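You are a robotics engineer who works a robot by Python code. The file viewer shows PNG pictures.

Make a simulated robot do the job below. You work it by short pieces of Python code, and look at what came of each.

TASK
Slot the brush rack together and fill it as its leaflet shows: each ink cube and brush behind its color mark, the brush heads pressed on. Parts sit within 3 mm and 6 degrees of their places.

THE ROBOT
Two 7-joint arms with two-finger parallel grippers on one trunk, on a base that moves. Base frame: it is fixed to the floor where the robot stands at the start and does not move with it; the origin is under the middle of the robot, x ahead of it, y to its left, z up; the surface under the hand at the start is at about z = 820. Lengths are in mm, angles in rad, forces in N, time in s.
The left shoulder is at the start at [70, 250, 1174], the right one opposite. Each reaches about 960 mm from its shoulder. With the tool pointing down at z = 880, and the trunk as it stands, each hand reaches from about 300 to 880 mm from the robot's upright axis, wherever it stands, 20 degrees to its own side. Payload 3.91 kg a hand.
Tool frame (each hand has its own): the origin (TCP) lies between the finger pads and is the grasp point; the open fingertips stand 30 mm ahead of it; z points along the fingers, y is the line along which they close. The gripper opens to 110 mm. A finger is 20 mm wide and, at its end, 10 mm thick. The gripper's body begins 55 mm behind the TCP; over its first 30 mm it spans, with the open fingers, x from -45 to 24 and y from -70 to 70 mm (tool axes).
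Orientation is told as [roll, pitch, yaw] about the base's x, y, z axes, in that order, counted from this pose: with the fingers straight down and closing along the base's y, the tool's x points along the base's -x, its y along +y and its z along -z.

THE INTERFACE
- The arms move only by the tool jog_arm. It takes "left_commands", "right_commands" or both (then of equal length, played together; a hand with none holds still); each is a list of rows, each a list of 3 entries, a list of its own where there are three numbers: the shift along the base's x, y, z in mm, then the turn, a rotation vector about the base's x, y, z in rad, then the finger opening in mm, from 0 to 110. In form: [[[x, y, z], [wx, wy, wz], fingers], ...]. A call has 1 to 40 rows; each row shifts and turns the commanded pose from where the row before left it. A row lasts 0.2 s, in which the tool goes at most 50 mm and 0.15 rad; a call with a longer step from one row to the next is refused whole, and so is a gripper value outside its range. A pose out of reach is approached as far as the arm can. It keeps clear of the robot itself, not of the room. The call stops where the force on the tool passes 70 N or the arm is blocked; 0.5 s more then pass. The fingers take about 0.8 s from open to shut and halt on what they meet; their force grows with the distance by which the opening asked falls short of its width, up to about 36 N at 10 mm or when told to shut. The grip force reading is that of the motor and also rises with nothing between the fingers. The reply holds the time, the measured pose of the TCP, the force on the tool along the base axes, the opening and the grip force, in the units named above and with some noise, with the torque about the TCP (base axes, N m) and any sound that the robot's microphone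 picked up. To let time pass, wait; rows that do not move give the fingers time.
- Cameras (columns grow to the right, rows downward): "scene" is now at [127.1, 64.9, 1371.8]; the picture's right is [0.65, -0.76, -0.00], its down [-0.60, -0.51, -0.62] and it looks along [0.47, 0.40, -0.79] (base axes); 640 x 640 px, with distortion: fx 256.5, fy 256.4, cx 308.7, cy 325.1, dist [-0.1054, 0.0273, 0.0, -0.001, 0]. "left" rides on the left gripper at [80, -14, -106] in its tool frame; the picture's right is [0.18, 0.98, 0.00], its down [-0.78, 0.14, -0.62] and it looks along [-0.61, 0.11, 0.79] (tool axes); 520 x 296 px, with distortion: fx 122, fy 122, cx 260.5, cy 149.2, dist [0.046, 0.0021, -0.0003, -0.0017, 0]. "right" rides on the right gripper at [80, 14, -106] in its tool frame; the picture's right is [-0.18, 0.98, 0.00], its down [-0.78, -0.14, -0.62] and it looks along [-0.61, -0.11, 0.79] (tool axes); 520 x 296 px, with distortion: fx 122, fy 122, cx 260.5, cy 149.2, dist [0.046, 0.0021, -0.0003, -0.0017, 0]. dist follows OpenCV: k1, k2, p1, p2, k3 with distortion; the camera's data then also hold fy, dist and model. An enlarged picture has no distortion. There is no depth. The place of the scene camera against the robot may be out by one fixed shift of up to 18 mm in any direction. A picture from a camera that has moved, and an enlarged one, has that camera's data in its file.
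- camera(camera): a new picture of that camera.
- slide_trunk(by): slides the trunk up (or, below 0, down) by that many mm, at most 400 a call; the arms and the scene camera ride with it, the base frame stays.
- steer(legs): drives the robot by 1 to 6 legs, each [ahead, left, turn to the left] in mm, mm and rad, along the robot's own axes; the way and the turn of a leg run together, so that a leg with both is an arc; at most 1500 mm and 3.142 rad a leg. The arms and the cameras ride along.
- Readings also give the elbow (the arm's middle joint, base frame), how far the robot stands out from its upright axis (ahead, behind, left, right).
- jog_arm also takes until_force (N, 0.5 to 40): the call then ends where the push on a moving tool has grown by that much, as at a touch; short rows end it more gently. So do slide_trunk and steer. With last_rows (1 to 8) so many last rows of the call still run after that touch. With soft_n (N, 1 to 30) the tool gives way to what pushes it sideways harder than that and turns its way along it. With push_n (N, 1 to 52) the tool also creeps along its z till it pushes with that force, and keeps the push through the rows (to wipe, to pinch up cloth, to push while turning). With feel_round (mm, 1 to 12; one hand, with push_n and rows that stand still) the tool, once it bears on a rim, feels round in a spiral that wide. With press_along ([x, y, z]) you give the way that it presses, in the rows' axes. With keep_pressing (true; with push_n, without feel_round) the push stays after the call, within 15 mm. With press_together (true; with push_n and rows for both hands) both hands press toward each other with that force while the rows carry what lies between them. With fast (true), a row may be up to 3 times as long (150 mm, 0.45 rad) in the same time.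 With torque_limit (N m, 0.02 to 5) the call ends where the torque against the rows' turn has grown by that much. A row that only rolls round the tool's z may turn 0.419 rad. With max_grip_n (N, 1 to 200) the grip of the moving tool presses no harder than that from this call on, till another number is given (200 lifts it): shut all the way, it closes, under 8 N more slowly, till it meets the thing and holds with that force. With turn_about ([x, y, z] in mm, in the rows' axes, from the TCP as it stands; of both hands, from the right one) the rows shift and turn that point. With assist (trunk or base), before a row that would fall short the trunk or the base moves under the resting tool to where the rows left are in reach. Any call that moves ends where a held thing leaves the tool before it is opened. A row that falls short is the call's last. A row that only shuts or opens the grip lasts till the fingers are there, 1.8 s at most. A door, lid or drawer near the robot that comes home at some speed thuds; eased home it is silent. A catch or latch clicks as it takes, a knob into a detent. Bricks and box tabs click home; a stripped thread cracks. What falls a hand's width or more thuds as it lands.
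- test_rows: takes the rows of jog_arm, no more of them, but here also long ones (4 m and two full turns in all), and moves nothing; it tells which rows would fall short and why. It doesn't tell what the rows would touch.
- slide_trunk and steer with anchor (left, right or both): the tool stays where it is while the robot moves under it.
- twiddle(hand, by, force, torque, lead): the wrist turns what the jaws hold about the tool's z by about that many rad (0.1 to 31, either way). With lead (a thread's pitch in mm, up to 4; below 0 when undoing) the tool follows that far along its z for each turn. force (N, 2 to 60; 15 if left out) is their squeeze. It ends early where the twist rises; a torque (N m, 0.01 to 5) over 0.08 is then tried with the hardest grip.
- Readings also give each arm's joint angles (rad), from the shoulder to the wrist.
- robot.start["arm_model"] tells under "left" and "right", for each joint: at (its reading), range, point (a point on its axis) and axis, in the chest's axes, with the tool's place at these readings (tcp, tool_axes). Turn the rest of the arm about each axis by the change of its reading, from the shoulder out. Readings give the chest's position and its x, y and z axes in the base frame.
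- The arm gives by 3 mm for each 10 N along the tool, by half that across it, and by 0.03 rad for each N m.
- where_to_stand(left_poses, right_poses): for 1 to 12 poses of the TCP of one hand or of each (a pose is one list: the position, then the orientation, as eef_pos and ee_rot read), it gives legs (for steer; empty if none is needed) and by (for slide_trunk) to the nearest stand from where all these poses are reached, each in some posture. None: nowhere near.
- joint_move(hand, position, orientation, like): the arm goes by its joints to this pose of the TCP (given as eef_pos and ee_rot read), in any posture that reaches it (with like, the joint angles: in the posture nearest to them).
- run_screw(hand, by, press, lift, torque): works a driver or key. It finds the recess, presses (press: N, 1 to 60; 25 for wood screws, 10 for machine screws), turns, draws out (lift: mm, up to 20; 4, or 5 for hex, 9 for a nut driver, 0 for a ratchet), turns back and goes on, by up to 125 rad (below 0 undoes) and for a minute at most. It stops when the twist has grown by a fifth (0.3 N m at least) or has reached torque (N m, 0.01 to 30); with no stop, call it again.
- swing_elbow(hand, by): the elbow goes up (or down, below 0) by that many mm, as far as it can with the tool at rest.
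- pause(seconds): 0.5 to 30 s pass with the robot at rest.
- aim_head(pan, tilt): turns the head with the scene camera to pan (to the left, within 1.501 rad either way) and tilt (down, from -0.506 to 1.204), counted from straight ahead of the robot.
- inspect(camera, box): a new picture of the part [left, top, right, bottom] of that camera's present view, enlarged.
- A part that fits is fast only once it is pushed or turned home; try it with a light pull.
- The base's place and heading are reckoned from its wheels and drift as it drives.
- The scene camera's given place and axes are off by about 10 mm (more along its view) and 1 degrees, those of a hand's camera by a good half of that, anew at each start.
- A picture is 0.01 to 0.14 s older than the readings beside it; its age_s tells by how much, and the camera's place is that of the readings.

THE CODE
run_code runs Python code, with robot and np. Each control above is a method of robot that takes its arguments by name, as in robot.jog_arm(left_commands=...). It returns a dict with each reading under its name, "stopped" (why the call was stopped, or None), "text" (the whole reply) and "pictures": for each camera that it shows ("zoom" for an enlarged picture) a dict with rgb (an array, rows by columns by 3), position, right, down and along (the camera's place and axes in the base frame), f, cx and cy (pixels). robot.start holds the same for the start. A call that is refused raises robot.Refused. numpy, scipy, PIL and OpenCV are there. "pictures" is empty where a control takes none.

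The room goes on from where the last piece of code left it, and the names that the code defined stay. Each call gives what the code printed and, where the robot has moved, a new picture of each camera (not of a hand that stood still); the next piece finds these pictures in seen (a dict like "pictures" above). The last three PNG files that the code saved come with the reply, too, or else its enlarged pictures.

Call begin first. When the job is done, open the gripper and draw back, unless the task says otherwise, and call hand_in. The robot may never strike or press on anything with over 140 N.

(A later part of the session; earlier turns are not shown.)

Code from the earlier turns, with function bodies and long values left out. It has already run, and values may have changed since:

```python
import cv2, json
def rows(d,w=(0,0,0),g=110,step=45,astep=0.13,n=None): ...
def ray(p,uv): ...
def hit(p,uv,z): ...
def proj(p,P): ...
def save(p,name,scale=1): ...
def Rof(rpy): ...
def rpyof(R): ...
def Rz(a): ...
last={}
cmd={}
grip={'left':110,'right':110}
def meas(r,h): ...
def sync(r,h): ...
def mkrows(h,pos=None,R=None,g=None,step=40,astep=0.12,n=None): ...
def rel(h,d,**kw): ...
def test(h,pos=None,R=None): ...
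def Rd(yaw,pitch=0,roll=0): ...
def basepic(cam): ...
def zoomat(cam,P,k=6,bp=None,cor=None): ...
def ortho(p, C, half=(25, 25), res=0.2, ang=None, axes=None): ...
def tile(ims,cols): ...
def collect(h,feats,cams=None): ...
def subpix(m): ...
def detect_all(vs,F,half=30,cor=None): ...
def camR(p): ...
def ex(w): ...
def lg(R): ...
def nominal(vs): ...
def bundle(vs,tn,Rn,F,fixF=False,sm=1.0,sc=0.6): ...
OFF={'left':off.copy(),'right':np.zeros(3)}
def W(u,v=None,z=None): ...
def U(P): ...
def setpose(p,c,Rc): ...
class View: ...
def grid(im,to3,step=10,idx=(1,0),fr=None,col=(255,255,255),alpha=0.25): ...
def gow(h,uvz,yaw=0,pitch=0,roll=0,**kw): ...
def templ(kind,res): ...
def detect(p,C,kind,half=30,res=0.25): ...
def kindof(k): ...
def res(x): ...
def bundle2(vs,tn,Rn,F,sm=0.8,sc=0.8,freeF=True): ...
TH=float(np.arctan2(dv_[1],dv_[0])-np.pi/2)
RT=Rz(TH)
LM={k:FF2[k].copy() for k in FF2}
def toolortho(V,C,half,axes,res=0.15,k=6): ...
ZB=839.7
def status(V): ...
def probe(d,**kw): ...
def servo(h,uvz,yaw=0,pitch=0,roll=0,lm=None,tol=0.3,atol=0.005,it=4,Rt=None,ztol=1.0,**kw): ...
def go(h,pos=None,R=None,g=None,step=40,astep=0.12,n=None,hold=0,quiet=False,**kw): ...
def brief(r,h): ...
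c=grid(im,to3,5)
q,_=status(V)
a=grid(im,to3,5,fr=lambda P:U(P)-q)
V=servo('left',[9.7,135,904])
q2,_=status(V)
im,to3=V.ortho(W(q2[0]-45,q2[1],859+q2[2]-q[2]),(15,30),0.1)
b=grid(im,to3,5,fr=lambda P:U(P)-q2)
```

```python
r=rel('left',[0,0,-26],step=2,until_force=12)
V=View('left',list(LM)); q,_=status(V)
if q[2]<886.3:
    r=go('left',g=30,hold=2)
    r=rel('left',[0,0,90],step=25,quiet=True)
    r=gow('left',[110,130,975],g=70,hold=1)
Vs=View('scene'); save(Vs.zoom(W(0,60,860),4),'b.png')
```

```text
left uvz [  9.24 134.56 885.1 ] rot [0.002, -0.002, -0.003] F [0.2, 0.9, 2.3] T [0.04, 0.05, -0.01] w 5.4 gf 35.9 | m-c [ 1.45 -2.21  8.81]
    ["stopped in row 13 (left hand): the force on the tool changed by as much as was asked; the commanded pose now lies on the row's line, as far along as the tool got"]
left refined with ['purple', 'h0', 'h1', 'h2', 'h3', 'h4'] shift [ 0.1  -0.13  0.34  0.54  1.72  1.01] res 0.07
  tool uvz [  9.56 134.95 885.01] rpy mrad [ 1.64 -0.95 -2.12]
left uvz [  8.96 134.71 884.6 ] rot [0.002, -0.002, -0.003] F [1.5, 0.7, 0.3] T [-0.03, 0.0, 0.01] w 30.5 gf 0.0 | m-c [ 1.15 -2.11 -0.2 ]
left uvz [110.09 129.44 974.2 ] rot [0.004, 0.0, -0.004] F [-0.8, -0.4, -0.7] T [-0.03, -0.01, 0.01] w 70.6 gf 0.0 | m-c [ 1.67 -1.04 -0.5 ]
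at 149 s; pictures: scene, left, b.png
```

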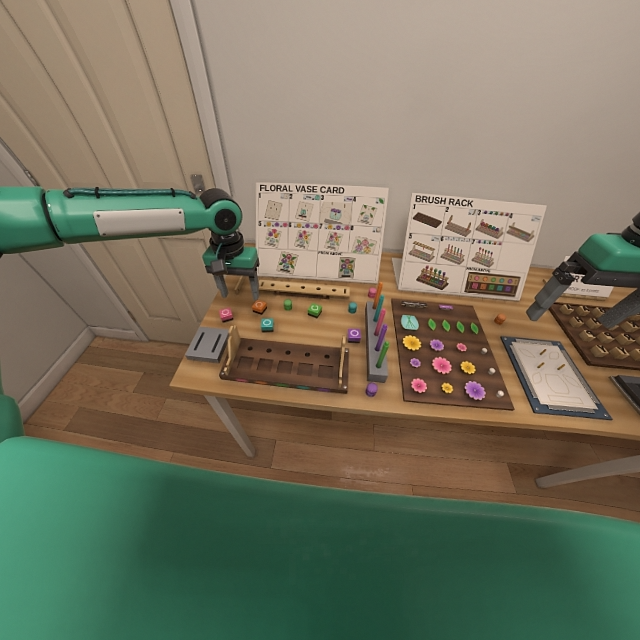

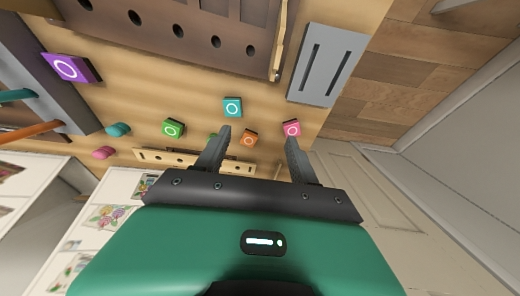

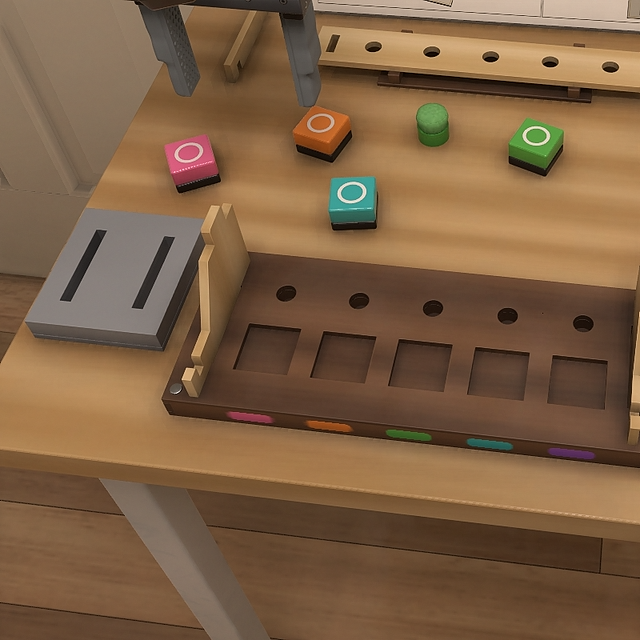

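```python
def cubeyaw(V,P,res=0.15):
    im,to3=V.ortho(P,(27,27),res)
    g=cv2.GaussianBlur(im.astype('f4'),(0,0),1.5)
    gx=cv2.Sobel(g,cv2.CV_32F,1,0);gy=cv2.Sobel(g,cv2.CV_32F,0,1)
    n=im.shape[0]; y,x=(np.mgrid[:n,:n]-(n-1)/2)*res
    best=[]
    for a in np.radians(np.arange(-45,45,0.25)):
        # a: yaw ccw seen from above; image x right, y down
        e1=np.array([np.cos(a),-np.sin(a)]); e2=np.array([np.sin(a),np.cos(a)]); s=0
        for ea,eb in [(e1,e2),(e2,e1)]:
            da=x*ea[0]+y*ea[1]; db=x*eb[0]+y*eb[1]; m=(abs(db)<12)&(abs(da)>13)&(abs(da)<21)
            b=((da[m]+30)/res).astype(int)
            for c in range(3):
                s+=(np.bincount(b,(gx[...,c]*ea[0]+gy[...,c]*ea[1])[m])**2).sum()
        best.append((s,a))
    return max(best)[1],im,to3
r=gow('left',[200,120,975],g=110,hold=1)
V=View('left',list(LM)); status(V)
CY={}; ims=[]
def showcube(V,k):
    a,im,to3=cubeyaw(V,LM[k]); CY[k]=a; print(k,U(LM[k]),np.degrees(a))
    ex_=Rz(TH+a)@np.array([0,-1.,0]); ey_=Rz(TH+a)@np.array([-1.,0,0])
    im,to3=V.ortho(LM[k],(27,27),0.125,axes=(ex_,ey_)); ims.append(grid(im,to3,5,fr=lambda P:(P-LM[k])@Rz(TH+a)))
for k in ['pink','orange','teal']: showcube(V,k)
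r=gow('left',[200,-70,1000],hold=1)
V=View('left',list(LM)); status(V)
for k in ['green','purple']: showcube(V,k)
save(tile(ims,3),'a.png')
```

```text
left uvz [201.13 116.88 974.9 ] rot [0.004, 0.002, -0.004] F [0.5, 0.0, -0.5] T [0.0, 0.0, -0.01] w 110.1 gf 0.0 | m-c [ 3.08 -3.42  0.2 ]
left refined with ['pink', 'orange', 'teal', 'green'] shift [-0.21  0.01  0.41  0.54  0.8  -0.5 ] res 0.12
  tool uvz [200.55 118.4  975.2 ] rpy mrad [ 3.27  1.77 -2.3 ]
pink [144.   207.66 843.54] 29.25
orange [187.28 116.53 843.89] -16.0
teal [119.19  75.87 843.82] 10.0
left uvz [200.65 -70.19 999.6 ] rot [0.004, 0.0, -0.002] F [-0.3, -0.2, -0.6] T [-0.01, 0.02, 0.0] w 110.1 gf 0.0 | m-c [ 2.17 -0.59 -0.1 ]
left refined with ['pink', 'orange', 'teal', 'green', 'purple', 'sFL'] shift [ 0.11  0.61  0.39  0.79  1.63 -0.6 ] res 0.21
  tool uvz [200.88 -69.67 999.97] rpy mrad [ 3.36  1.63 -1.87]
green [193.78 -51.26 843.65] -20.0
purple [ 110.49 -168.04  843.83] 4.5
at 152 s; pictures: scene, left, a.png
```

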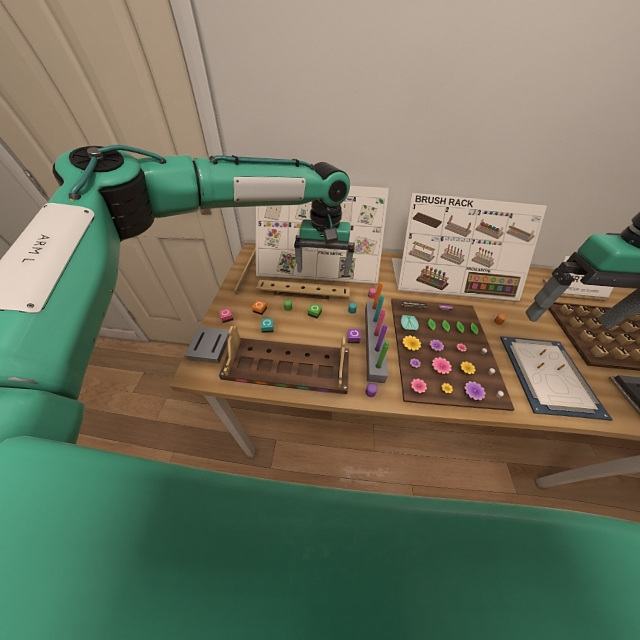

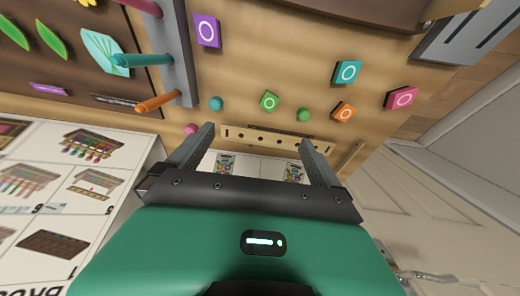

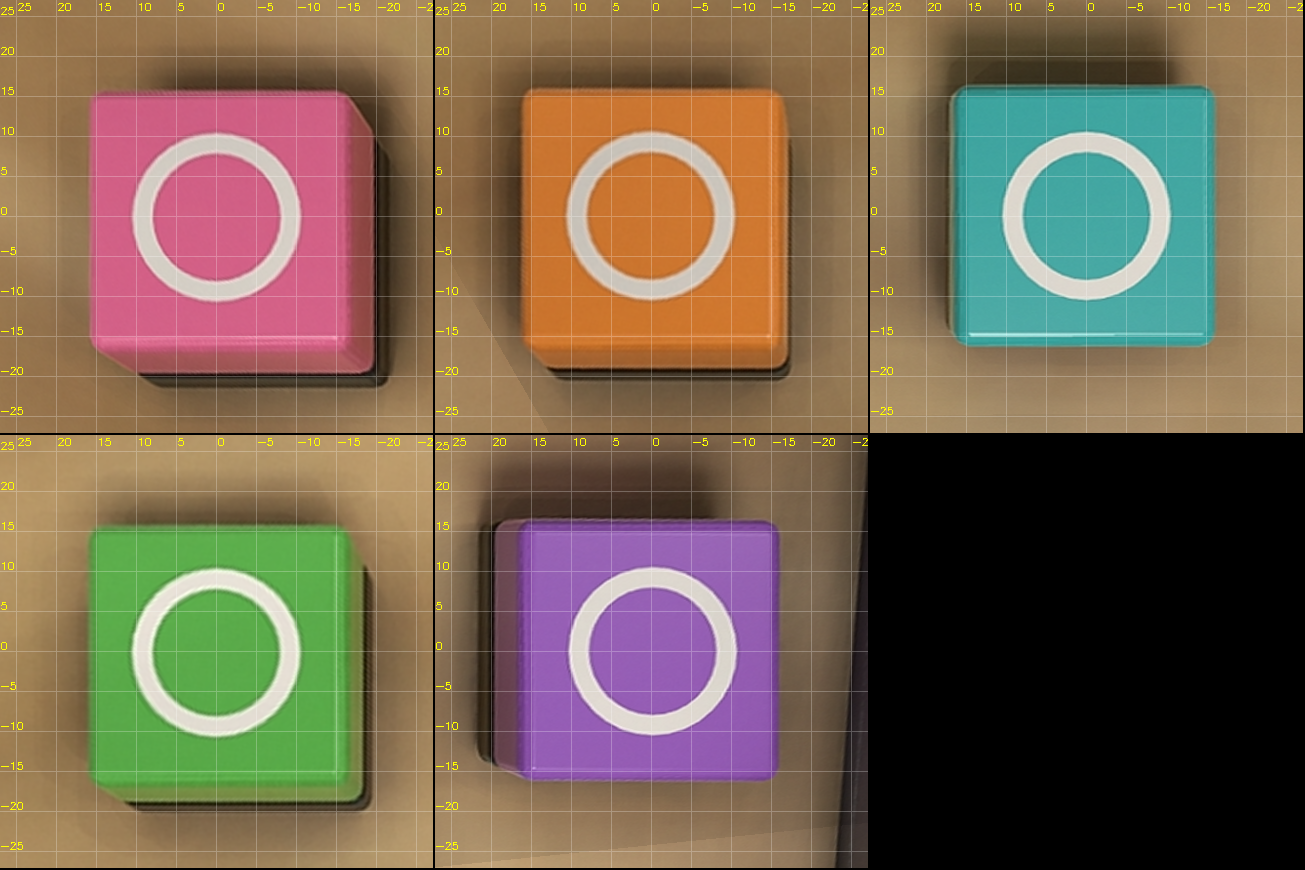

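```python
V1=V
im,to3=V1.ortho(W(250,0,838),(240,80),0.35,k=4); save(grid(im,to3,10),'a.png'); print(U(V1.c))
Vs=View('scene',list(LM))
im,to3=Vs.ortho(W(250,0,838),(240,80),0.35,k=5); save(grid(im,to3,10),'b.png'); print(U(Vs.c))
r=gow('left',[230,150,1000],pitch=-0.25,hold=1)
V2=View('left',list(LM)); status(V2); print(U(V2.c))
im,to3=V2.ortho(W(380,170,842),(90,200),0.35,k=4); save(grid(im,to3,10),'c.png')
```

```text
[ 117.57  -82.17 1105.65]
scene refined with ['pink', 'orange', 'teal', 'green', 'purple', 'sNR', 'h0', 'h1', 'h2', 'h3', 'h4'] shift [ 0.83  1.04 -0.85 -0.97 -0.32 -0.38] res 0.17
[-342.38  -99.25 1378.12]
left uvz [229.42 147.24 999.9 ] rot [0.002, -0.248, -0.004] F [0.6, -1.1, -0.1] T [0.03, 0.01, 0.0] w 110.1 gf 0.0 | m-c [ 1.33 -3.31  0.2 ]
left refined with ['pink', 'orange', 'green'] shift [ 0.11  0.69  0.17  0.94  0.18 -0.24] res 0.1
  tool uvz [229.6  147.68 999.55] rpy mrad [   2.68 -248.34   -3.27]
[ 122.71  135.44 1081.35]
at 154 s; pictures: scene, left, a.png, b.png, c.png
```

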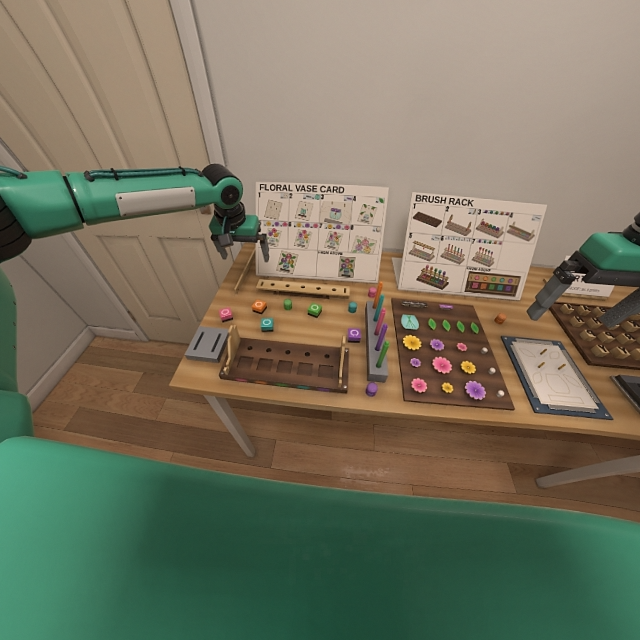

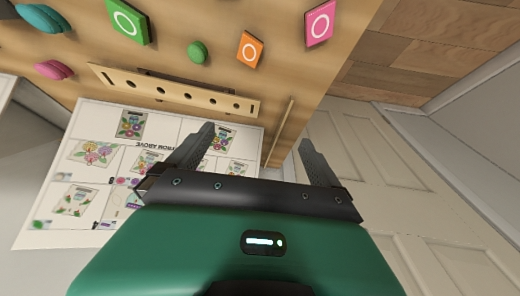

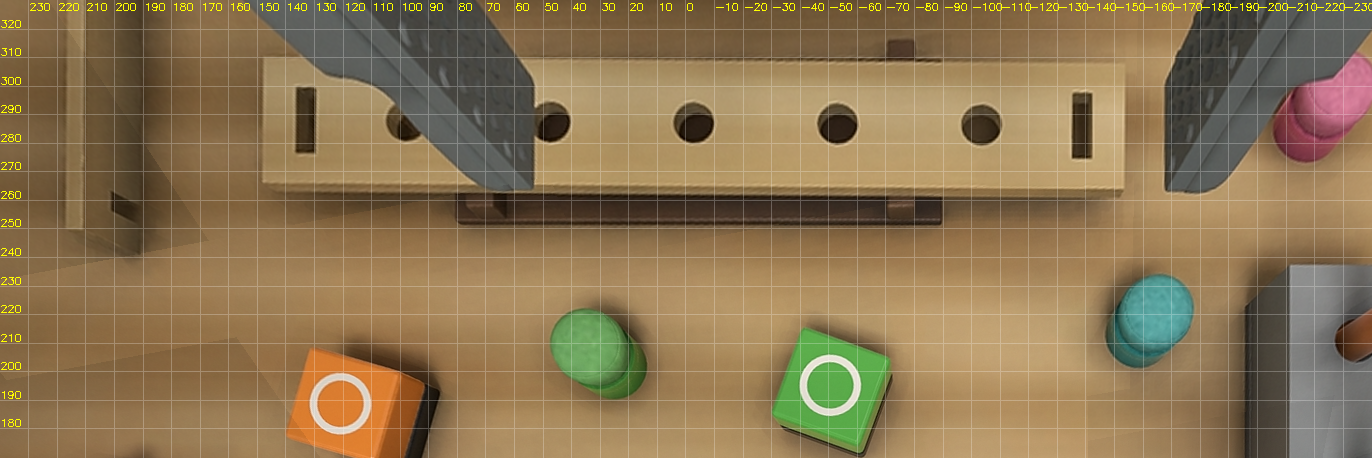

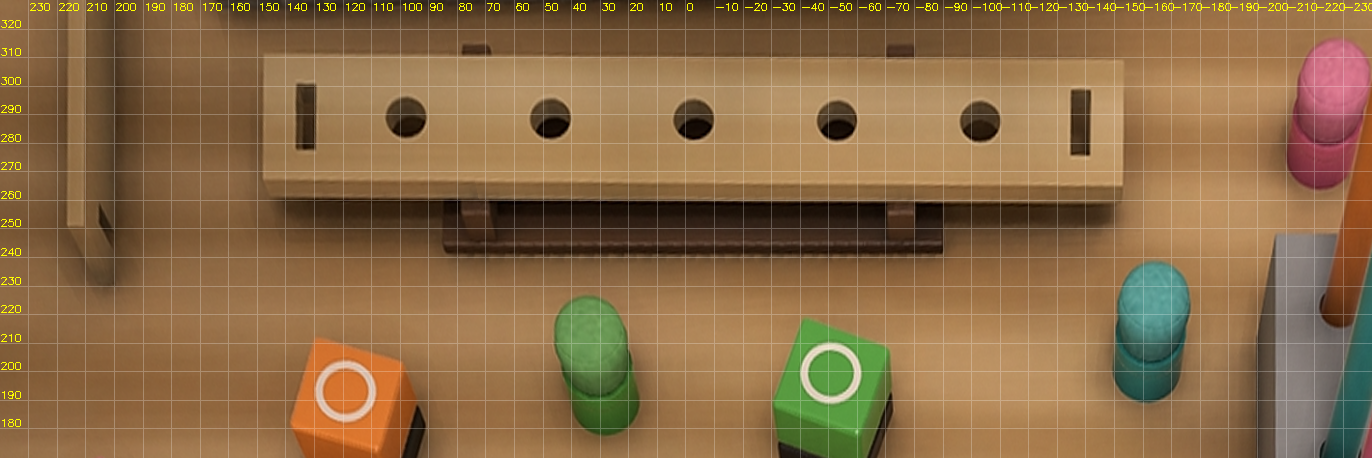

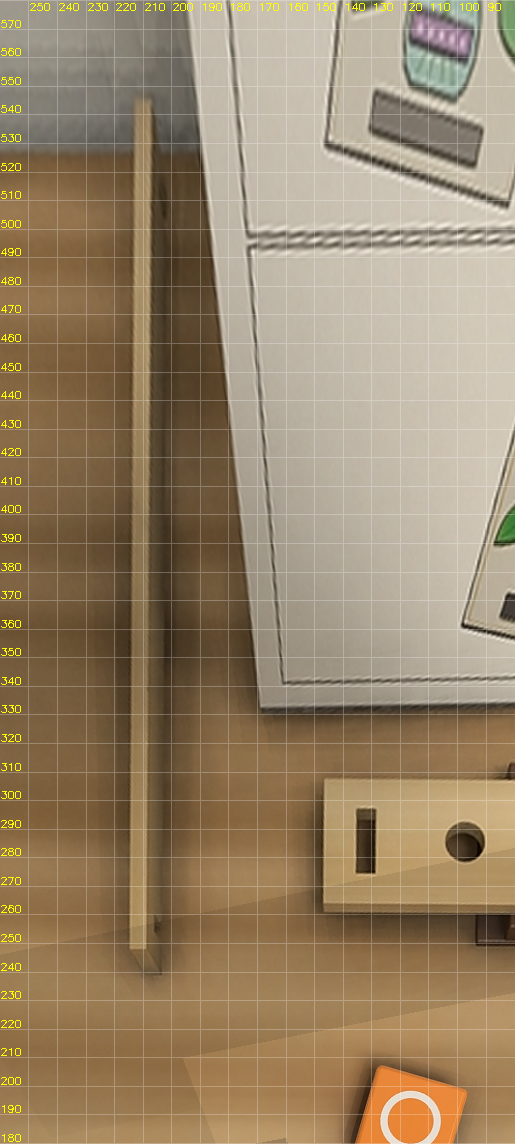

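```python
def jmsg(): print('   q',last['r']['left_joint angles'])
def inhand_ring(V,ztool,guess=(0,0)):
    p,R=V.tool(); C=p+R@np.array([guess[0],guess[1],ztool]); z=V.zoom(C,4)
    P,s,crop=detect(z,C,'ring',22); return R.T@(P-p),s,crop
def pick_cube(k,yaw,zs=1000):
    c=U(LM[k])
    r=gow('left',[c[0],c[1],zs],yaw=yaw,g=50,quiet=True); jmsg()
    r=go('left',W(c[0],c[1],905)-OFF['left'],step=30,hold=1)
    V=servo('left',[c[0],c[1],905],yaw=yaw,tol=0.8,atol=0.012,it=2)
    return V
k='purple'; yaw=np.pi/2+CY[k]
r=gow('left',[150,0,1010],yaw=0.8,g=50,quiet=True)
V=pick_cube(k,yaw,1010)
Vs=View('scene'); save(Vs.zoom(W(110,-170,920),4),'b.png')
```

```text
q [1.908, 0.131, -1.939, 1.494, 1.939, -1.299, 2.894]
left uvz [ 109.5  -170.95  904.9 ] rot [-0.001, -0.007, 1.646] F [0.1, 0.2, -0.3] T [0.0, 0.02, -0.02] w 49.7 gf 0.0 | m-c [ 0.95 -3.53  0.2 ]
  servo n=2 err uvz [0.71 1.89 0.48] mrad [-4.29 -0.04  2.14]
  servo n=2 err uvz [ 0.13 -0.08  0.48] mrad [-3.71  0.21  2.09]
at 160 s; pictures: scene, left, b.png
```

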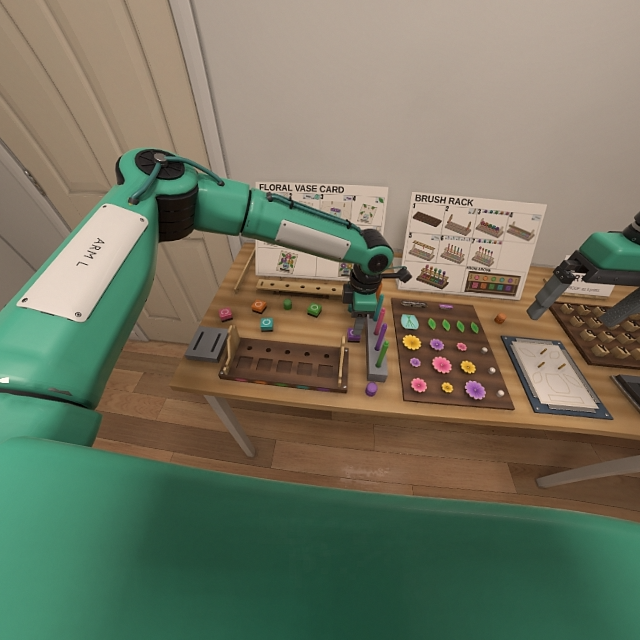

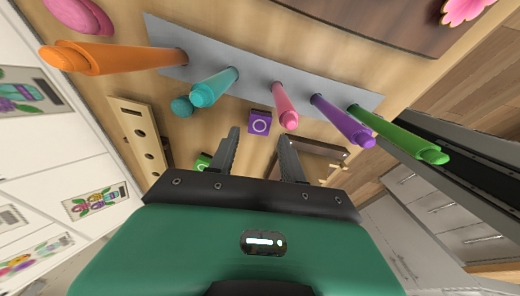

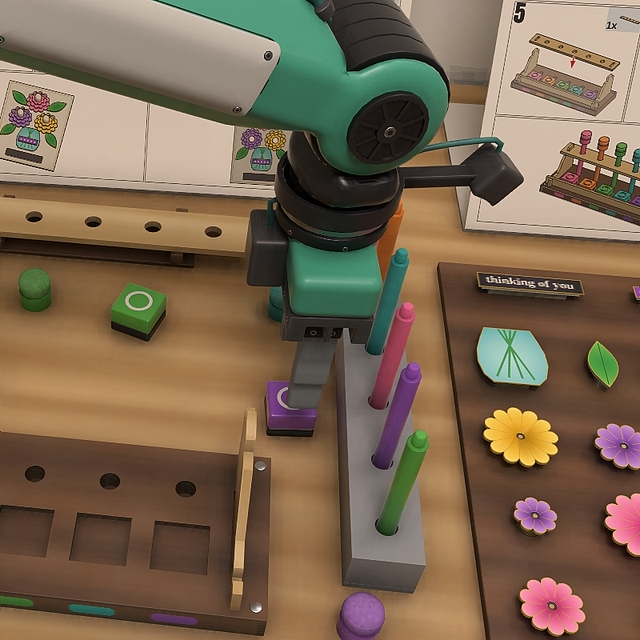

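```python
ZP=863
def grab_cube(k,yaw):
    c=U(LM[k])
    r=rel('left',[0,0,ZP-905],step=10,hold=1,until_force=4)
    assert not r['stopped']
    V=servo('left',[c[0],c[1],ZP],yaw=yaw,tol=0.7,atol=0.02,it=2)
    zt=V.tool()[0][2]-c[2]
    LM.pop(k)
    r=go('left',g=0,hold=3,max_grip_n=20)
    V=View('left',list(LM),verbose=False); q,s,c1=inhand_ring(V,zt); print('ring in tool',q,s)
    r=rel('left',[0,0,40],step=10,quiet=True,until_force=8)
    r=rel('left',[0,0,70],step=30,hold=1)
    V=View('left',list(LM),verbose=False); q,s,c2=inhand_ring(V,zt); print('ring in tool',q,s)
    im,to3,fr=toolortho(V,[0,0,zt],(30,30),([0,1,0],[1,0,0]),k=4)
    save(grid(im,to3,5,idx=(1,0),fr=fr),'a.png')
    return q
qc=grab_cube(k,yaw)
```

```text
left uvz [ 110.43 -168.77  862.2 ] rot [-0.001, -0.007, 1.646] F [-0.6, -0.1, -0.8] T [0.02, -0.04, -0.01] w 49.7 gf 0.0 | m-c [ 1.13 -3.21 -0.98]
  servo n=1 err uvz [-0.15  0.48  0.69] mrad [-6.7  -0.01  2.46]
left uvz [ 110.81 -168.93  862.3 ] rot [0.002, -0.005, 1.646] F [-0.7, -0.7, 0.8] T [0.04, 0.0, 0.01] w 32.2 gf 17.4 | m-c [ 1.53 -3.31 -0.88]
ring in tool [-0.4  -0.09 18.48] 0.9358892440795898
left uvz [ 113.04 -168.25  973.4 ] rot [0.002, -0.005, 1.646] F [-0.0, 0.4, 0.4] T [0.0, 0.01, -0.01] w 32.2 gf 17.2 | m-c [ 3.63 -2.31  0.22]
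ring in tool [-0.4  -0.08 18.48] 0.9194638133049011
at 167 s; pictures: scene, left, a.png
```

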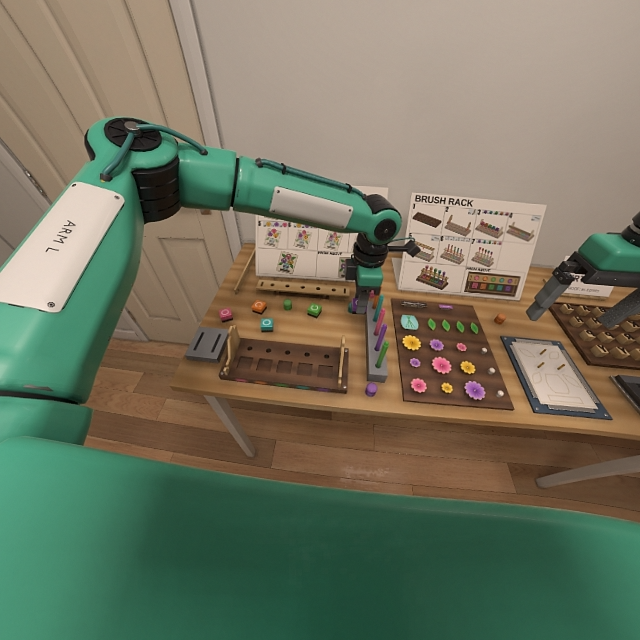

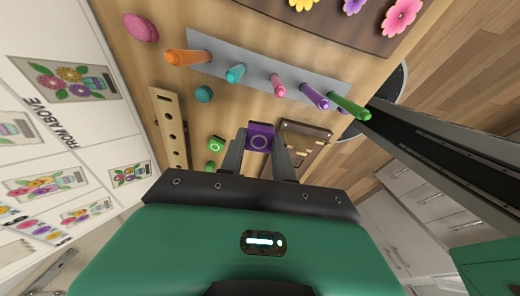

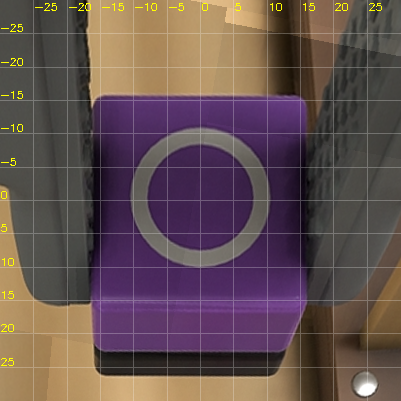

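```python
def place_cube(k,v,qc,yaw=np.pi/2):
    Rt=Rd(TH+yaw); d=(Rt@np.array([qc[0],qc[1],0]))@RT
    tu,tv=-16-d[0],v-d[1]; zh=ZB+qc[2]+22+3.5
    r=gow('left',[tu,tv,975],yaw=yaw,quiet=True); jmsg()
    r=go('left',W(tu,tv,zh+12)-OFF['left'],step=25,hold=1,quiet=True)
    V=servo('left',[tu,tv,zh+12],yaw=yaw,tol=1,atol=0.006,it=3)
    r=rel('left',[0,0,-12],step=6,hold=1,quiet=True)
    V=servo('left',[tu,tv,zh],yaw=yaw,atol=0.008,tol=0.35)
    r=rel('left',[0,0,-12],step=1.5,until_force=6)
    V=View('left',list(LM),verbose=False); q,_=status(V); qq,s,_=inhand_ring(V,qc[2]); print('ring in tool',qq,'cube top z',q[2]-qc[2], 'n',len(V.obs))
    save(V.zoom(W(-16,v,850),3),'a.png')
    return q[2]-qc[2]
zt=place_cube('purple',-100,qc)
Vs=View('scene'); save(Vs.zoom(W(-16,-100,860),6),'b.png')
```

```text
q [2.178, 0.19, -2.241, 1.998, 2.011, -0.902, 3.009]
  servo n=2 err uvz [-0.09 -0.28  1.92] mrad [-1.   -2.56  2.15]
  servo n=2 err uvz [-0.03  0.57 -0.33] mrad [-0.32 -3.22  2.16]
  servo n=2 err uvz [ 0.37  0.77 -1.14] mrad [-0.11 -3.68  2.66]
  servo n=2 err uvz [-0.45  0.38 -0.07] mrad [-0.63 -2.38  2.3 ]
  servo n=2 err uvz [-0.58  0.22  0.06] mrad [-0.38 -2.65  2.4 ]
  servo n=2 err uvz [ 0.7  -0.66 -0.17] mrad [-1.06 -3.19  2.26]
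  servo n=2 err uvz [ 0.08  0.21 -0.71] mrad [-0.64 -2.89  2.93]
left uvz [-16.8  -99.15 877.5 ] rot [0.004, -0.001, 1.571] F [0.7, 0.1, 0.0] T [-0.03, -0.04, 0.01] w 32.2 gf 17.7 | m-c [0.66 0.19 5.48]
    ["stopped in row 8 (left hand): the force on the tool changed by as much as was asked; the commanded pose now lies on the row's line, as far along as the tool got"]
  tool uvz [ -15.93 -100.02  877.47] rpy mrad [   2.69   -1.01 1568.82]
ring in tool [-0.33 -0.07 18.48] cube top z 858.983985350236 n 2
at 175 s; pictures: scene, left, a.png, b.png
```

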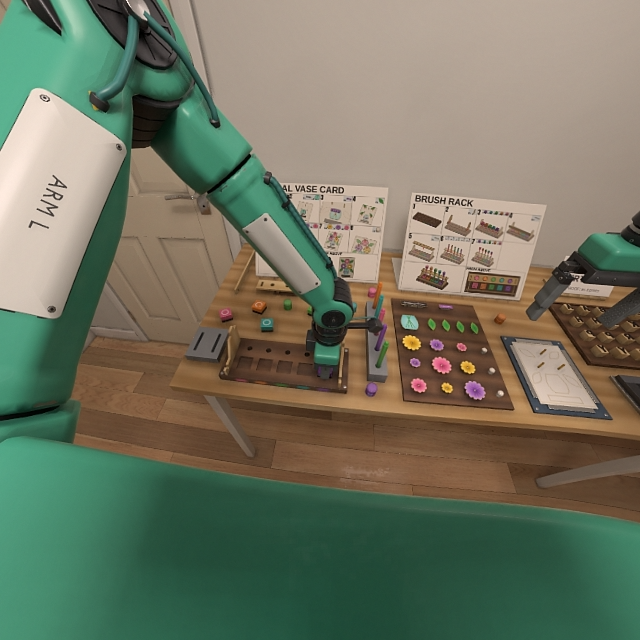

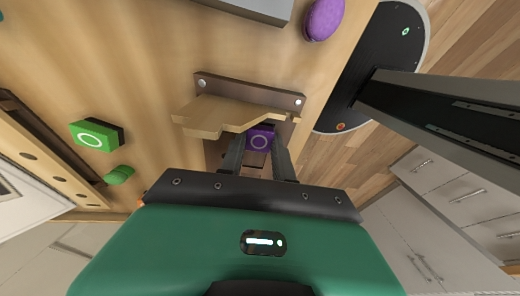

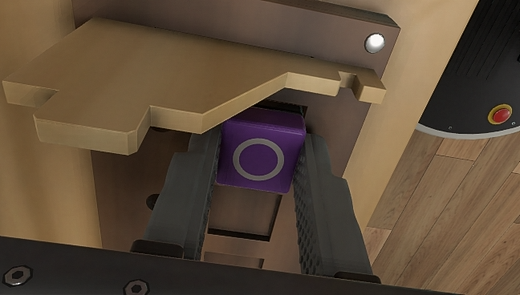

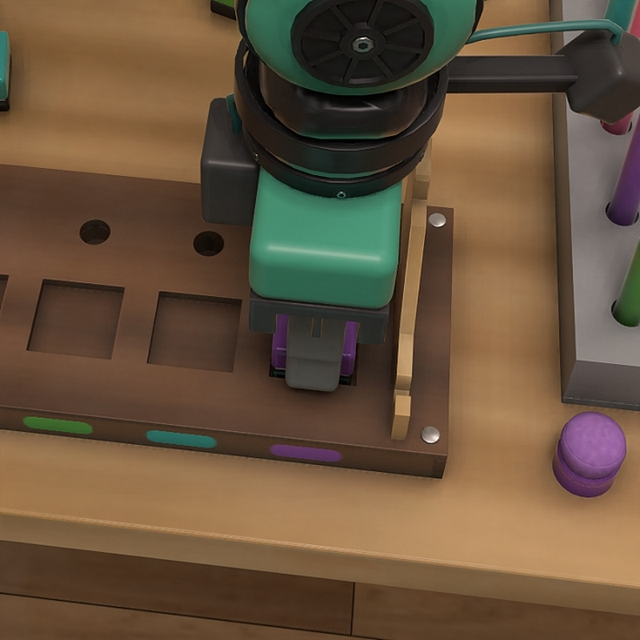

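```python
def release_cube(k,v,zt):
    r=go('left',g=42,hold=2,quiet=True)
    r=rel('left',[0,0,30],step=10,quiet=True)
    r=rel('left',[0,0,70],step=35,quiet=True)
    r=gow('left',[30,np.clip(v,-60,60),985],yaw=0,g=50,hold=1,quiet=True)
    V=View('left',list(LM),verbose=False)
    P,s,_=detect(V.zoom(W(-16,v,858.8)),W(-16,v,858.8),'ring',20); print(k,'placed at',U(P),s,'n',len(V.obs))
    if s>0.85: LM[k]=P
    im,to3=V.ortho(W(-10,v,858.8),(45,40),0.2,k=4); save(grid(im,to3,5),'c.png')
release_cube('purple',-100,zt)
k='teal'; yaw=CY[k]
V=pick_cube(k,yaw,985); qc=grab_cube(k,yaw)
zt=place_cube(k,-50,qc,-np.pi/2)
```

```text
purple placed at [-16.35 -99.58 858.8 ] 0.9624067544937134 n 9
   q [2.023, 0.616, -2.189, 1.758, 1.89, -1.18, 1.133]
left uvz [118.11  74.05 902.8 ] rot [-0.004, 0.0, 0.175] F [0.7, -0.0, 0.3] T [-0.0, -0.01, 0.0] w 50.3 gf 0.1 | m-c [ 0.7  -2.46 -1.9 ]
  servo n=7 err uvz [1.66 1.19 2.08] mrad [ 2.53 -0.97 -0.37]
  servo n=6 err uvz [-0.77 -0.84 -0.09] mrad [ 3.01 -0.29 -0.58]
  servo n=6 err uvz [-0.25  0.19  0.07] mrad [ 2.58 -0.21 -0.26]
left uvz [120.06  76.29 863.7 ] rot [-0.004, 0.0, 0.175] F [0.2, -0.3, -0.1] T [-0.02, 0.02, -0.04] w 50.3 gf 0.1 | m-c [ 1.34 -0.63 -1.01]
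  servo n=5 err uvz [-0.34  0.23 -0.98] mrad [ 3.32 -1.74 -0.26]
left uvz [118.54  75.61 864.4 ] rot [-0.001, -0.002, 0.174] F [-0.9, 0.5, 1.8] T [0.01, 0.03, 0.0] w 32.0 gf 17.6 | m-c [-0.06 -1.53 -0.31]
ring in tool [ 0.11 -0.08 20.15] 0.9619332551956177
left uvz [117.79  76.63 972.1 ] rot [0.001, -0.001, 0.173] F [0.0, 0.2, 0.4] T [0.03, -0.02, -0.01] w 32.0 gf 17.3 | m-c [-0.96 -0.63 -2.61]
ring in tool [ 0.11 -0.08 20.15] 0.9596076011657715
   q [1.913, 0.475, -1.962, 2.077, 1.731, -1.225, -0.063]
  servo n=5 err uvz [-0.52  1.66  1.72] mrad [2.11 0.08 0.9 ]
  servo n=5 err uvz [-0.02  0.46  0.6 ] mrad [4.22 0.15 1.02]
  servo n=5 err uvz [ 0.2   0.17 -0.37] mrad [3.   0.45 1.07]
left uvz [-15.82 -50.56 880.4 ] rot [0.002, -0.001, -1.574] F [0.5, -0.5, -0.7] T [0.01, -0.07, -0.01] w 32.0 gf 17.2 | m-c [ 2.42 -2.49  5.63]
    ["stopped in row 7 (left hand): the force on the tool changed by as much as was asked; the commanded pose now lies on the row's line, as far along as the tool got"]
  tool uvz [-17.01 -50.48 879.13] rpy mrad [   -0.23    -0.43 -1571.74]
ring in tool [ 0.11 -0.08 20.15] cube top z 858.9716552857573 n 5
at 202 s; pictures: scene, left, c.png, a.png
```

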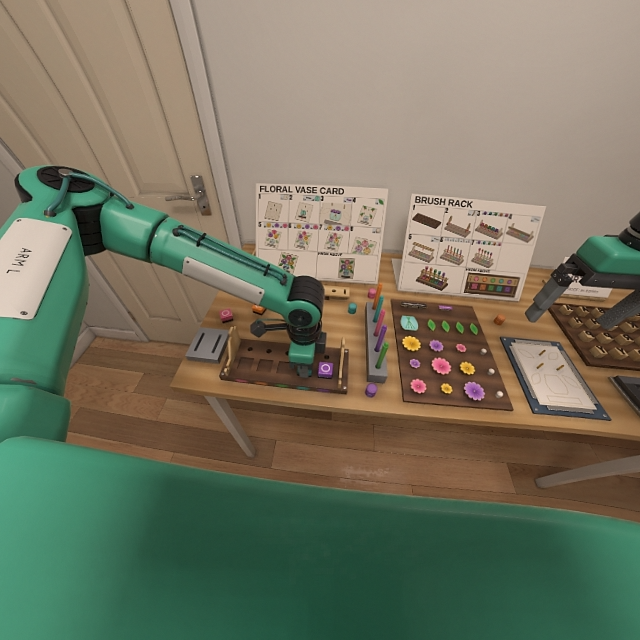

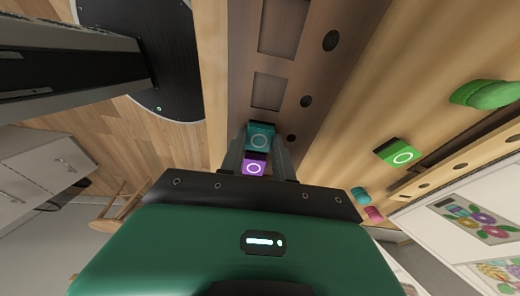

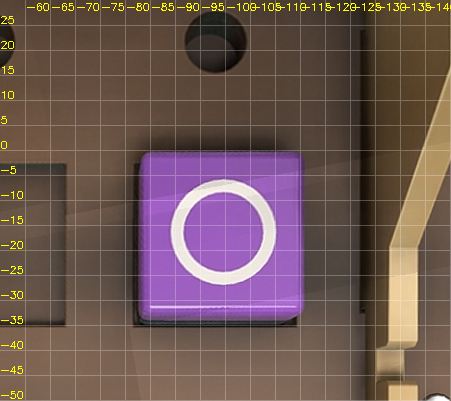

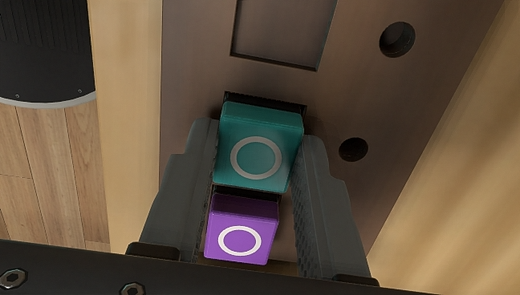

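```python
release_cube('teal',-50,zt)
k='green'; yaw=CY[k]
V=pick_cube(k,yaw,985); qc=grab_cube(k,yaw)
zt=place_cube(k,0,qc,-np.pi/2)
assert zt<860
release_cube('green',0,zt)
```

```text
teal placed at [-16.89 -50.3  858.8 ] 0.9675554037094116 n 9
   q [1.82, 0.305, -1.974, 1.368, 1.873, -1.309, 0.623]
left uvz [194.88 -51.94 903.8 ] rot [0.002, -0.001, -0.347] F [0.3, -0.3, -0.2] T [0.02, -0.0, 0.0] w 50.1 gf 0.1 | m-c [ 2.68 -1.01 -0.9 ]
  servo n=2 err uvz [-0.21  0.09  1.02] mrad [-1.74  1.47 -1.51]
  servo n=2 err uvz [-0.08  0.14 -0.15] mrad [-1.1   1.43 -1.6 ]
left uvz [192.91 -52.25 862.2 ] rot [0.002, -0.001, -0.347] F [0.2, 0.4, -0.4] T [0.01, 0.02, 0.01] w 50.1 gf 0.2 | m-c [ 0.96 -1.66 -1.32]
  servo n=2 err uvz [0.32 1.29 0.44] mrad [-1.55  1.4  -1.74]
  servo n=2 err uvz [-0.2  -0.35 -0.27] mrad [-1.38  1.32 -1.32]
left uvz [194.58 -51.19 863.8 ] rot [-0.001, 0.0, -0.347] F [-0.0, -0.3, 0.6] T [-0.02, -0.01, 0.0] w 32.0 gf 17.8 | m-c [ 2.34 -1.68 -0.16]
ring in tool [ 0.03 -0.07 19.62] 0.960163414478302
left uvz [194.3  -49.73 973.9 ] rot [-0.001, 0.002, -0.347] F [0.4, 0.5, -0.8] T [0.02, -0.01, 0.02] w 32.0 gf 17.9 | m-c [ 1.84 -0.28 -0.06]
ring in tool [ 0.03 -0.07 19.62] 0.9522891640663147
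   q [1.887, 0.63, -1.95, 2.131, 1.689, -1.278, -0.138]
  servo n=5 err uvz [-0.76 -1.    0.7 ] mrad [-0.13  1.32 -2.02]
  servo n=4 err uvz [-0.48 -0.4   1.57] mrad [-0.48  0.82 -1.41]
  servo n=4 err uvz [-0.64  0.47 -0.61] mrad [-0.56  1.74 -1.52]
  servo n=4 err uvz [ 0.34  0.52 -0.92] mrad [-0.92  1.28 -1.84]
  servo n=4 err uvz [-0.19 -0.9  -0.43] mrad [-0.04  0.76 -1.79]
  servo n=4 err uvz [-0.1  -0.02  0.31] mrad [-1.    0.77 -1.44]
left uvz [-15.87  -0.71 880.7 ] rot [0.003, 0.001, -1.57] F [0.1, -0.3, 0.9] T [0.02, -0.02, 0.02] w 32.0 gf 17.9 | m-c [ 2.47 -0.72  8.17]
    ["stopped in row 6 (left hand): the force on the tool changed by as much as was asked; the commanded pose now lies on the row's line, as far along as the tool got"]
  tool uvz [-16.07  -0.35 881.13] rpy mrad [    1.9      0.42 -1569.31]
ring in tool [ 1.82 -0.27 19.62] cube top z 861.507659506102 n 4
Traceback (most recent call last):
  File "code37", line 6, in <module>
    assert zt<860
           ^^^^^^
AssertionError
at 228 s; pictures: scene, left, c.png, a.png
```

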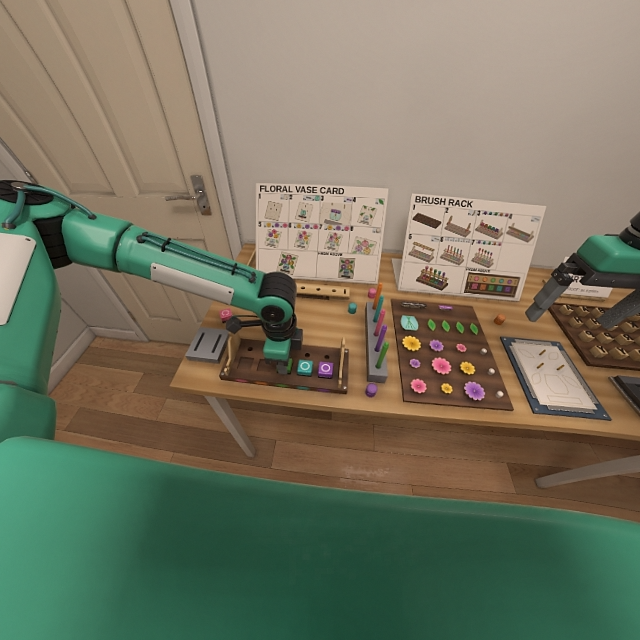

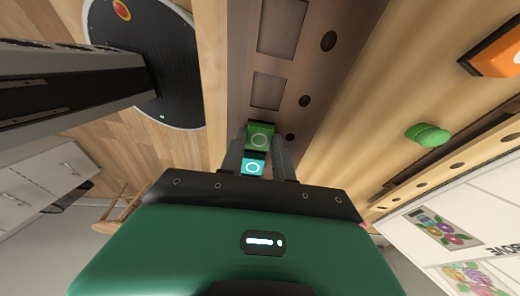

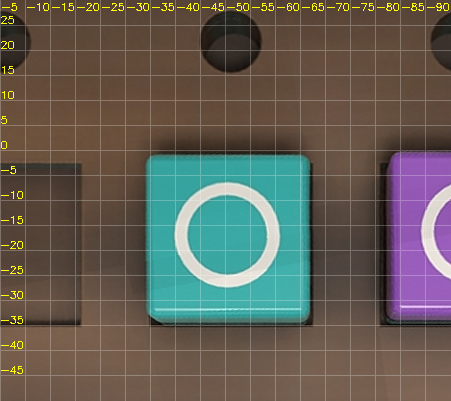

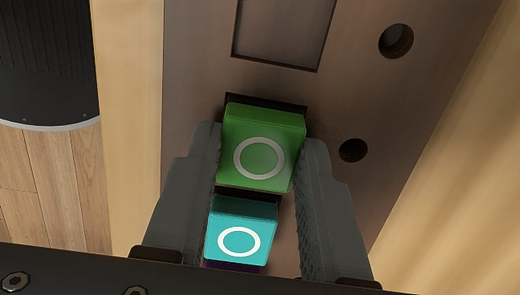

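```python
release_cube('green',0,zt)
def tri(rays):
    A=np.zeros((3,3));b=np.zeros(3)
    for o,d in rays:
        d=d/np.linalg.norm(d); M=np.eye(3)-np.outer(d,d); A+=M; b+=M@o
    P=np.linalg.solve(A,b)
    return P,[round(float(np.linalg.norm(np.cross(P-o,d/np.linalg.norm(d)))),2) for o,d in rays]
base_lm=[k for k in LM if k[0] in 'sh']
V=View('left',base_lm); Vs=View('scene',base_lm)
for k in ['purple','teal','green']:
    rr=[]
    for VV in [V,Vs]:
        P,s,_=detect(VV.zoom(LM[k]),LM[k],'ring',20); rr.append((VV.c,P-VV.c))
    P,e=tri(rr); print(k,U(P),e)
save(Vs.zoom(W(-16,-40,860),6),'b.png')
```

```text
green placed at [-16.17  -0.25 858.8 ] 0.9773851633071899 n 8
left refined with ['h0', 'h1', 'h2', 'h3', 'h4'] shift [ 0.16  0.3  -0.3   0.43 -0.18 -0.13] res 0.07
scene refined with ['sNR', 'h0', 'h1', 'h2', 'h3', 'h4'] shift [ 0.57  1.04 -1.52 -0.58 -1.13 -0.62] res 0.11
purple [-16.47 -99.61 858.89] [0.02, 0.02]
teal [-16.95 -50.34 858.88] [0.01, 0.01]
green [-16.2   -0.25 858.82] [0.02, 0.02]
at 235 s; pictures: scene, left, c.png, b.png
```

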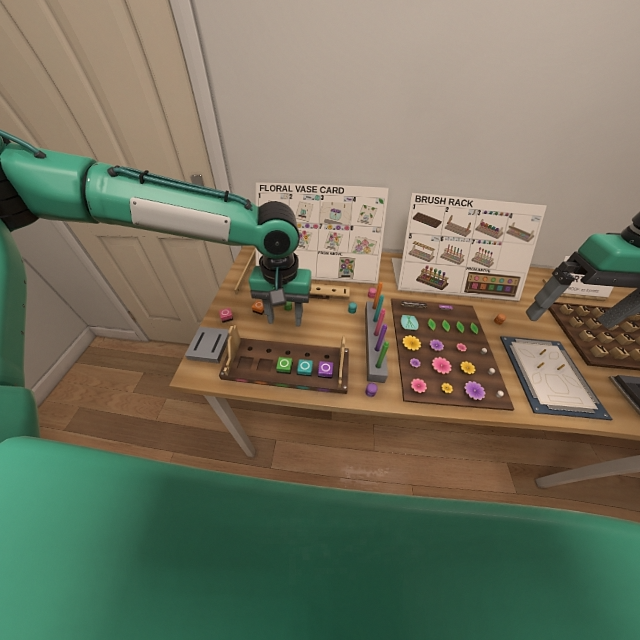

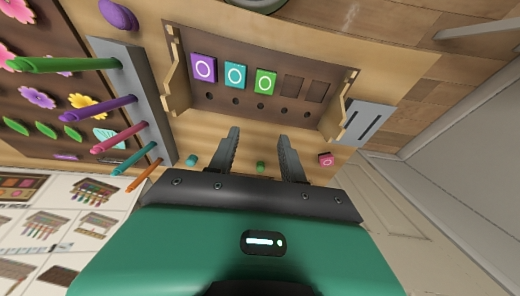

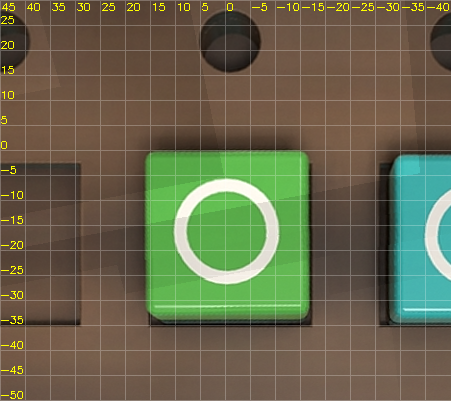

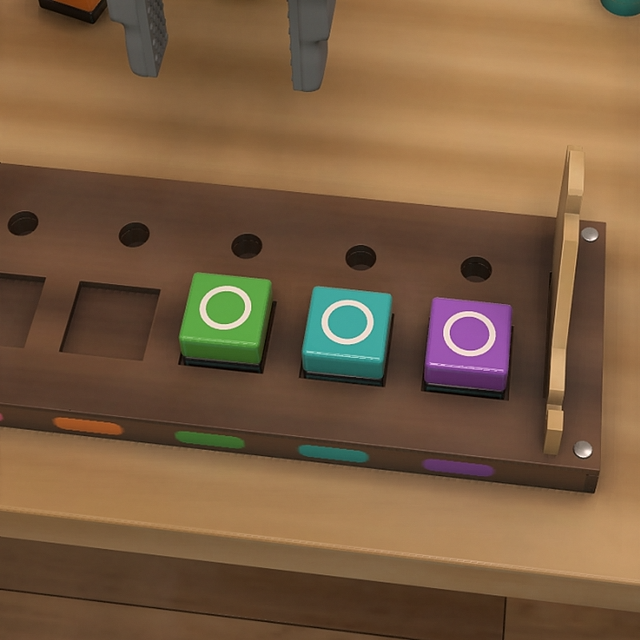

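```python
ZP=862
k='orange'; yaw=CY[k]
V=pick_cube(k,yaw,985); qc=grab_cube(k,yaw)
zt=place_cube(k,50,qc,-np.pi/2)
assert zt<860
release_cube(k,50,zt)
k='pink'; yaw=CY[k]
V=pick_cube(k,yaw,985); qc=grab_cube(k,yaw)
zt=place_cube(k,100,qc,-np.pi/2)
assert zt<860
release_cube(k,100,zt)
```

```text
q [1.857, 0.646, -2.004, 1.501, 1.819, -1.332, 0.499]
left uvz [188.22 117.09 906.  ] rot [0.001, -0.002, -0.282] F [0.4, 0.5, 1.0] T [0.0, 0.0, 0.01] w 50.2 gf 0.1 | m-c [2.35 0.19 1.3 ]
  servo n=2 err uvz [-1.09 -1.29 -0.81] mrad [-0.86  1.12  2.61]
  servo n=2 err uvz [-0.48  0.19  0.1 ] mrad [-1.37  0.28  2.97]
left uvz [185.99 115.7  861.6 ] rot [0.0, -0.002, -0.282] F [-0.1, 0.6, -0.2] T [-0.03, -0.01, -0.03] w 50.2 gf 0.1 | m-c [ 1.24 -0.07  0.71]
  servo n=2 err uvz [0.46 1.14 1.03] mrad [0.02 0.83 2.41]
  servo n=2 err uvz [ 0.81 -0.26  0.23] mrad [-0.48  0.79  2.29]
  servo n=2 err uvz [-0.66  0.11 -0.34] mrad [-0.49  0.65  2.46]
left uvz [188.33 116.46 862.9 ] rot [0.005, -0.004, -0.282] F [0.4, 0.4, 0.1] T [-0.03, 0.05, -0.03] w 32.1 gf 17.5 | m-c [ 2.48 -0.05  0.79]
ring in tool [ 0.7  -0.08 18.45] 0.9582929015159607
left uvz [187.54 116.58 972.7 ] rot [0.005, -0.002, -0.282] F [-0.3, 0.6, -0.2] T [-0.05, 0.04, -0.01] w 32.1 gf 17.7 | m-c [ 1.68 -0.05  0.59]
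ring in tool [ 0.7  -0.08 18.45] 0.9566739797592163
   q [1.897, 0.757, -1.977, 2.169, 1.667, -1.293, -0.223]
  servo n=5 err uvz [ 0.66 -0.5   1.48] mrad [-1.97 -2.26 -0.55]
  servo n=4 err uvz [-0.05  0.09 -0.63] mrad [-1.26 -1.33 -0.53]
  servo n=5 err uvz [-0.7   0.16 -1.08] mrad [-0.82 -1.82  0.65]
  servo n=4 err uvz [-0.28  0.19  0.04] mrad [-2.1  -1.87 -0.45]
left uvz [-16.72  49.26 877.8 ] rot [-0.002, 0.003, -1.571] F [0.2, -0.3, 0.0] T [-0.0, -0.01, -0.01] w 32.1 gf 17.4 | m-c [ 0.71 -0.32  6.05]
    ["stopped in row 7 (left hand): the force on the tool changed by as much as was asked; the commanded pose now lies on the row's line, as far along as the tool got"]
  tool uvz [-16.32  49.46 877.47] rpy mrad [   -1.61     2.18 -1570.38]
ring in tool [ 0.7  -0.09 18.45] cube top z 859.0205713240757 n 4
orange placed at [-16.45  50.   858.8 ] 0.9808871746063232 n 9
   q [1.937, 0.867, -2.082, 1.646, 1.796, -1.33, 1.201]
left uvz [142.72 209.3  904.  ] rot [-0.003, 0.004, 0.512] F [0.4, -0.6, 0.7] T [-0.01, -0.02, 0.02] w 49.9 gf 0.1 | m-c [-0.01  0.94 -0.7 ]
  servo n=1 err uvz [ 0.32 -0.67  0.35] mrad [ 2.9  -1.17 -1.53]
left uvz [143.04 208.04 861.7 ] rot [-0.003, 0.002, 0.512] F [-0.3, -0.4, 0.6] T [0.0, 0.0, -0.01] w 49.9 gf 0.2 | m-c [ 0.49 -0.26  0.  ]
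  servo n=1 err uvz [ 0.74 -0.05  0.76] mrad [ 2.67 -0.32 -1.26]
  servo n=1 err uvz [-0.2   0.05  0.5 ] mrad [ 2.55 -0.72 -1.22]
left uvz [144.92 207.15 860.5 ] rot [-0.003, 0.0, 0.514] F [0.5, -0.4, 0.2] T [0.01, -0.01, 0.0] w 32.1 gf 17.6 | m-c [ 1.91 -0.91 -1.81]
ring in tool [-0.59  0.03 17.96] 0.9219028949737549
left uvz [142.75 208.19 970.6 ] rot [-0.003, 0.0, 0.514] F [-0.8, -0.1, 0.0] T [0.01, 0.02, 0.02] w 32.1 gf 17.9 | m-c [-0.39 -0.21 -1.71]
ring in tool [-0.59  0.02 17.96] 0.9169381856918335
   q [1.906, 0.904, -1.991, 2.192, 1.648, -1.326, -0.342]
  servo n=2 err uvz [1.49 0.74 1.57] mrad [0.11 1.66 0.63]
  servo n=2 err uvz [-0.72 -0.07  0.28] mrad [ 0.55 -0.05  0.68]
  servo n=2 err uvz [-1.   -0.03  0.89] mrad [ 0.15  0.88 -0.18]
  servo n=2 err uvz [-0.    0.4   0.05] mrad [-0.69  0.74  0.66]
  servo n=2 err uvz [ 0.26  0.1  -0.49] mrad [0.59 0.72 0.22]
left uvz [-15.06 100.37 876.2 ] rot [0.003, -0.003, -1.57] F [0.3, -1.1, 0.1] T [-0.07, -0.02, 0.03] w 32.1 gf 17.4 | m-c [ 2.14 -1.66  2.83]
    ["stopped in row 8 (left hand): the force on the tool changed by as much as was asked; the commanded pose now lies on the row's line, as far along as the tool got"]
  tool uvz [-15.12 100.89 875.65] rpy mrad [    1.09    -1.61 -1570.72]
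ring in tool [-0.6  -0.01 17.96] cube top z 857.6894308546999 n 2
pink placed at [-15.29 100.97 858.8 ] 0.968125581741333 n 9
at 289 s; pictures: scene, left, a.png, c.png
```

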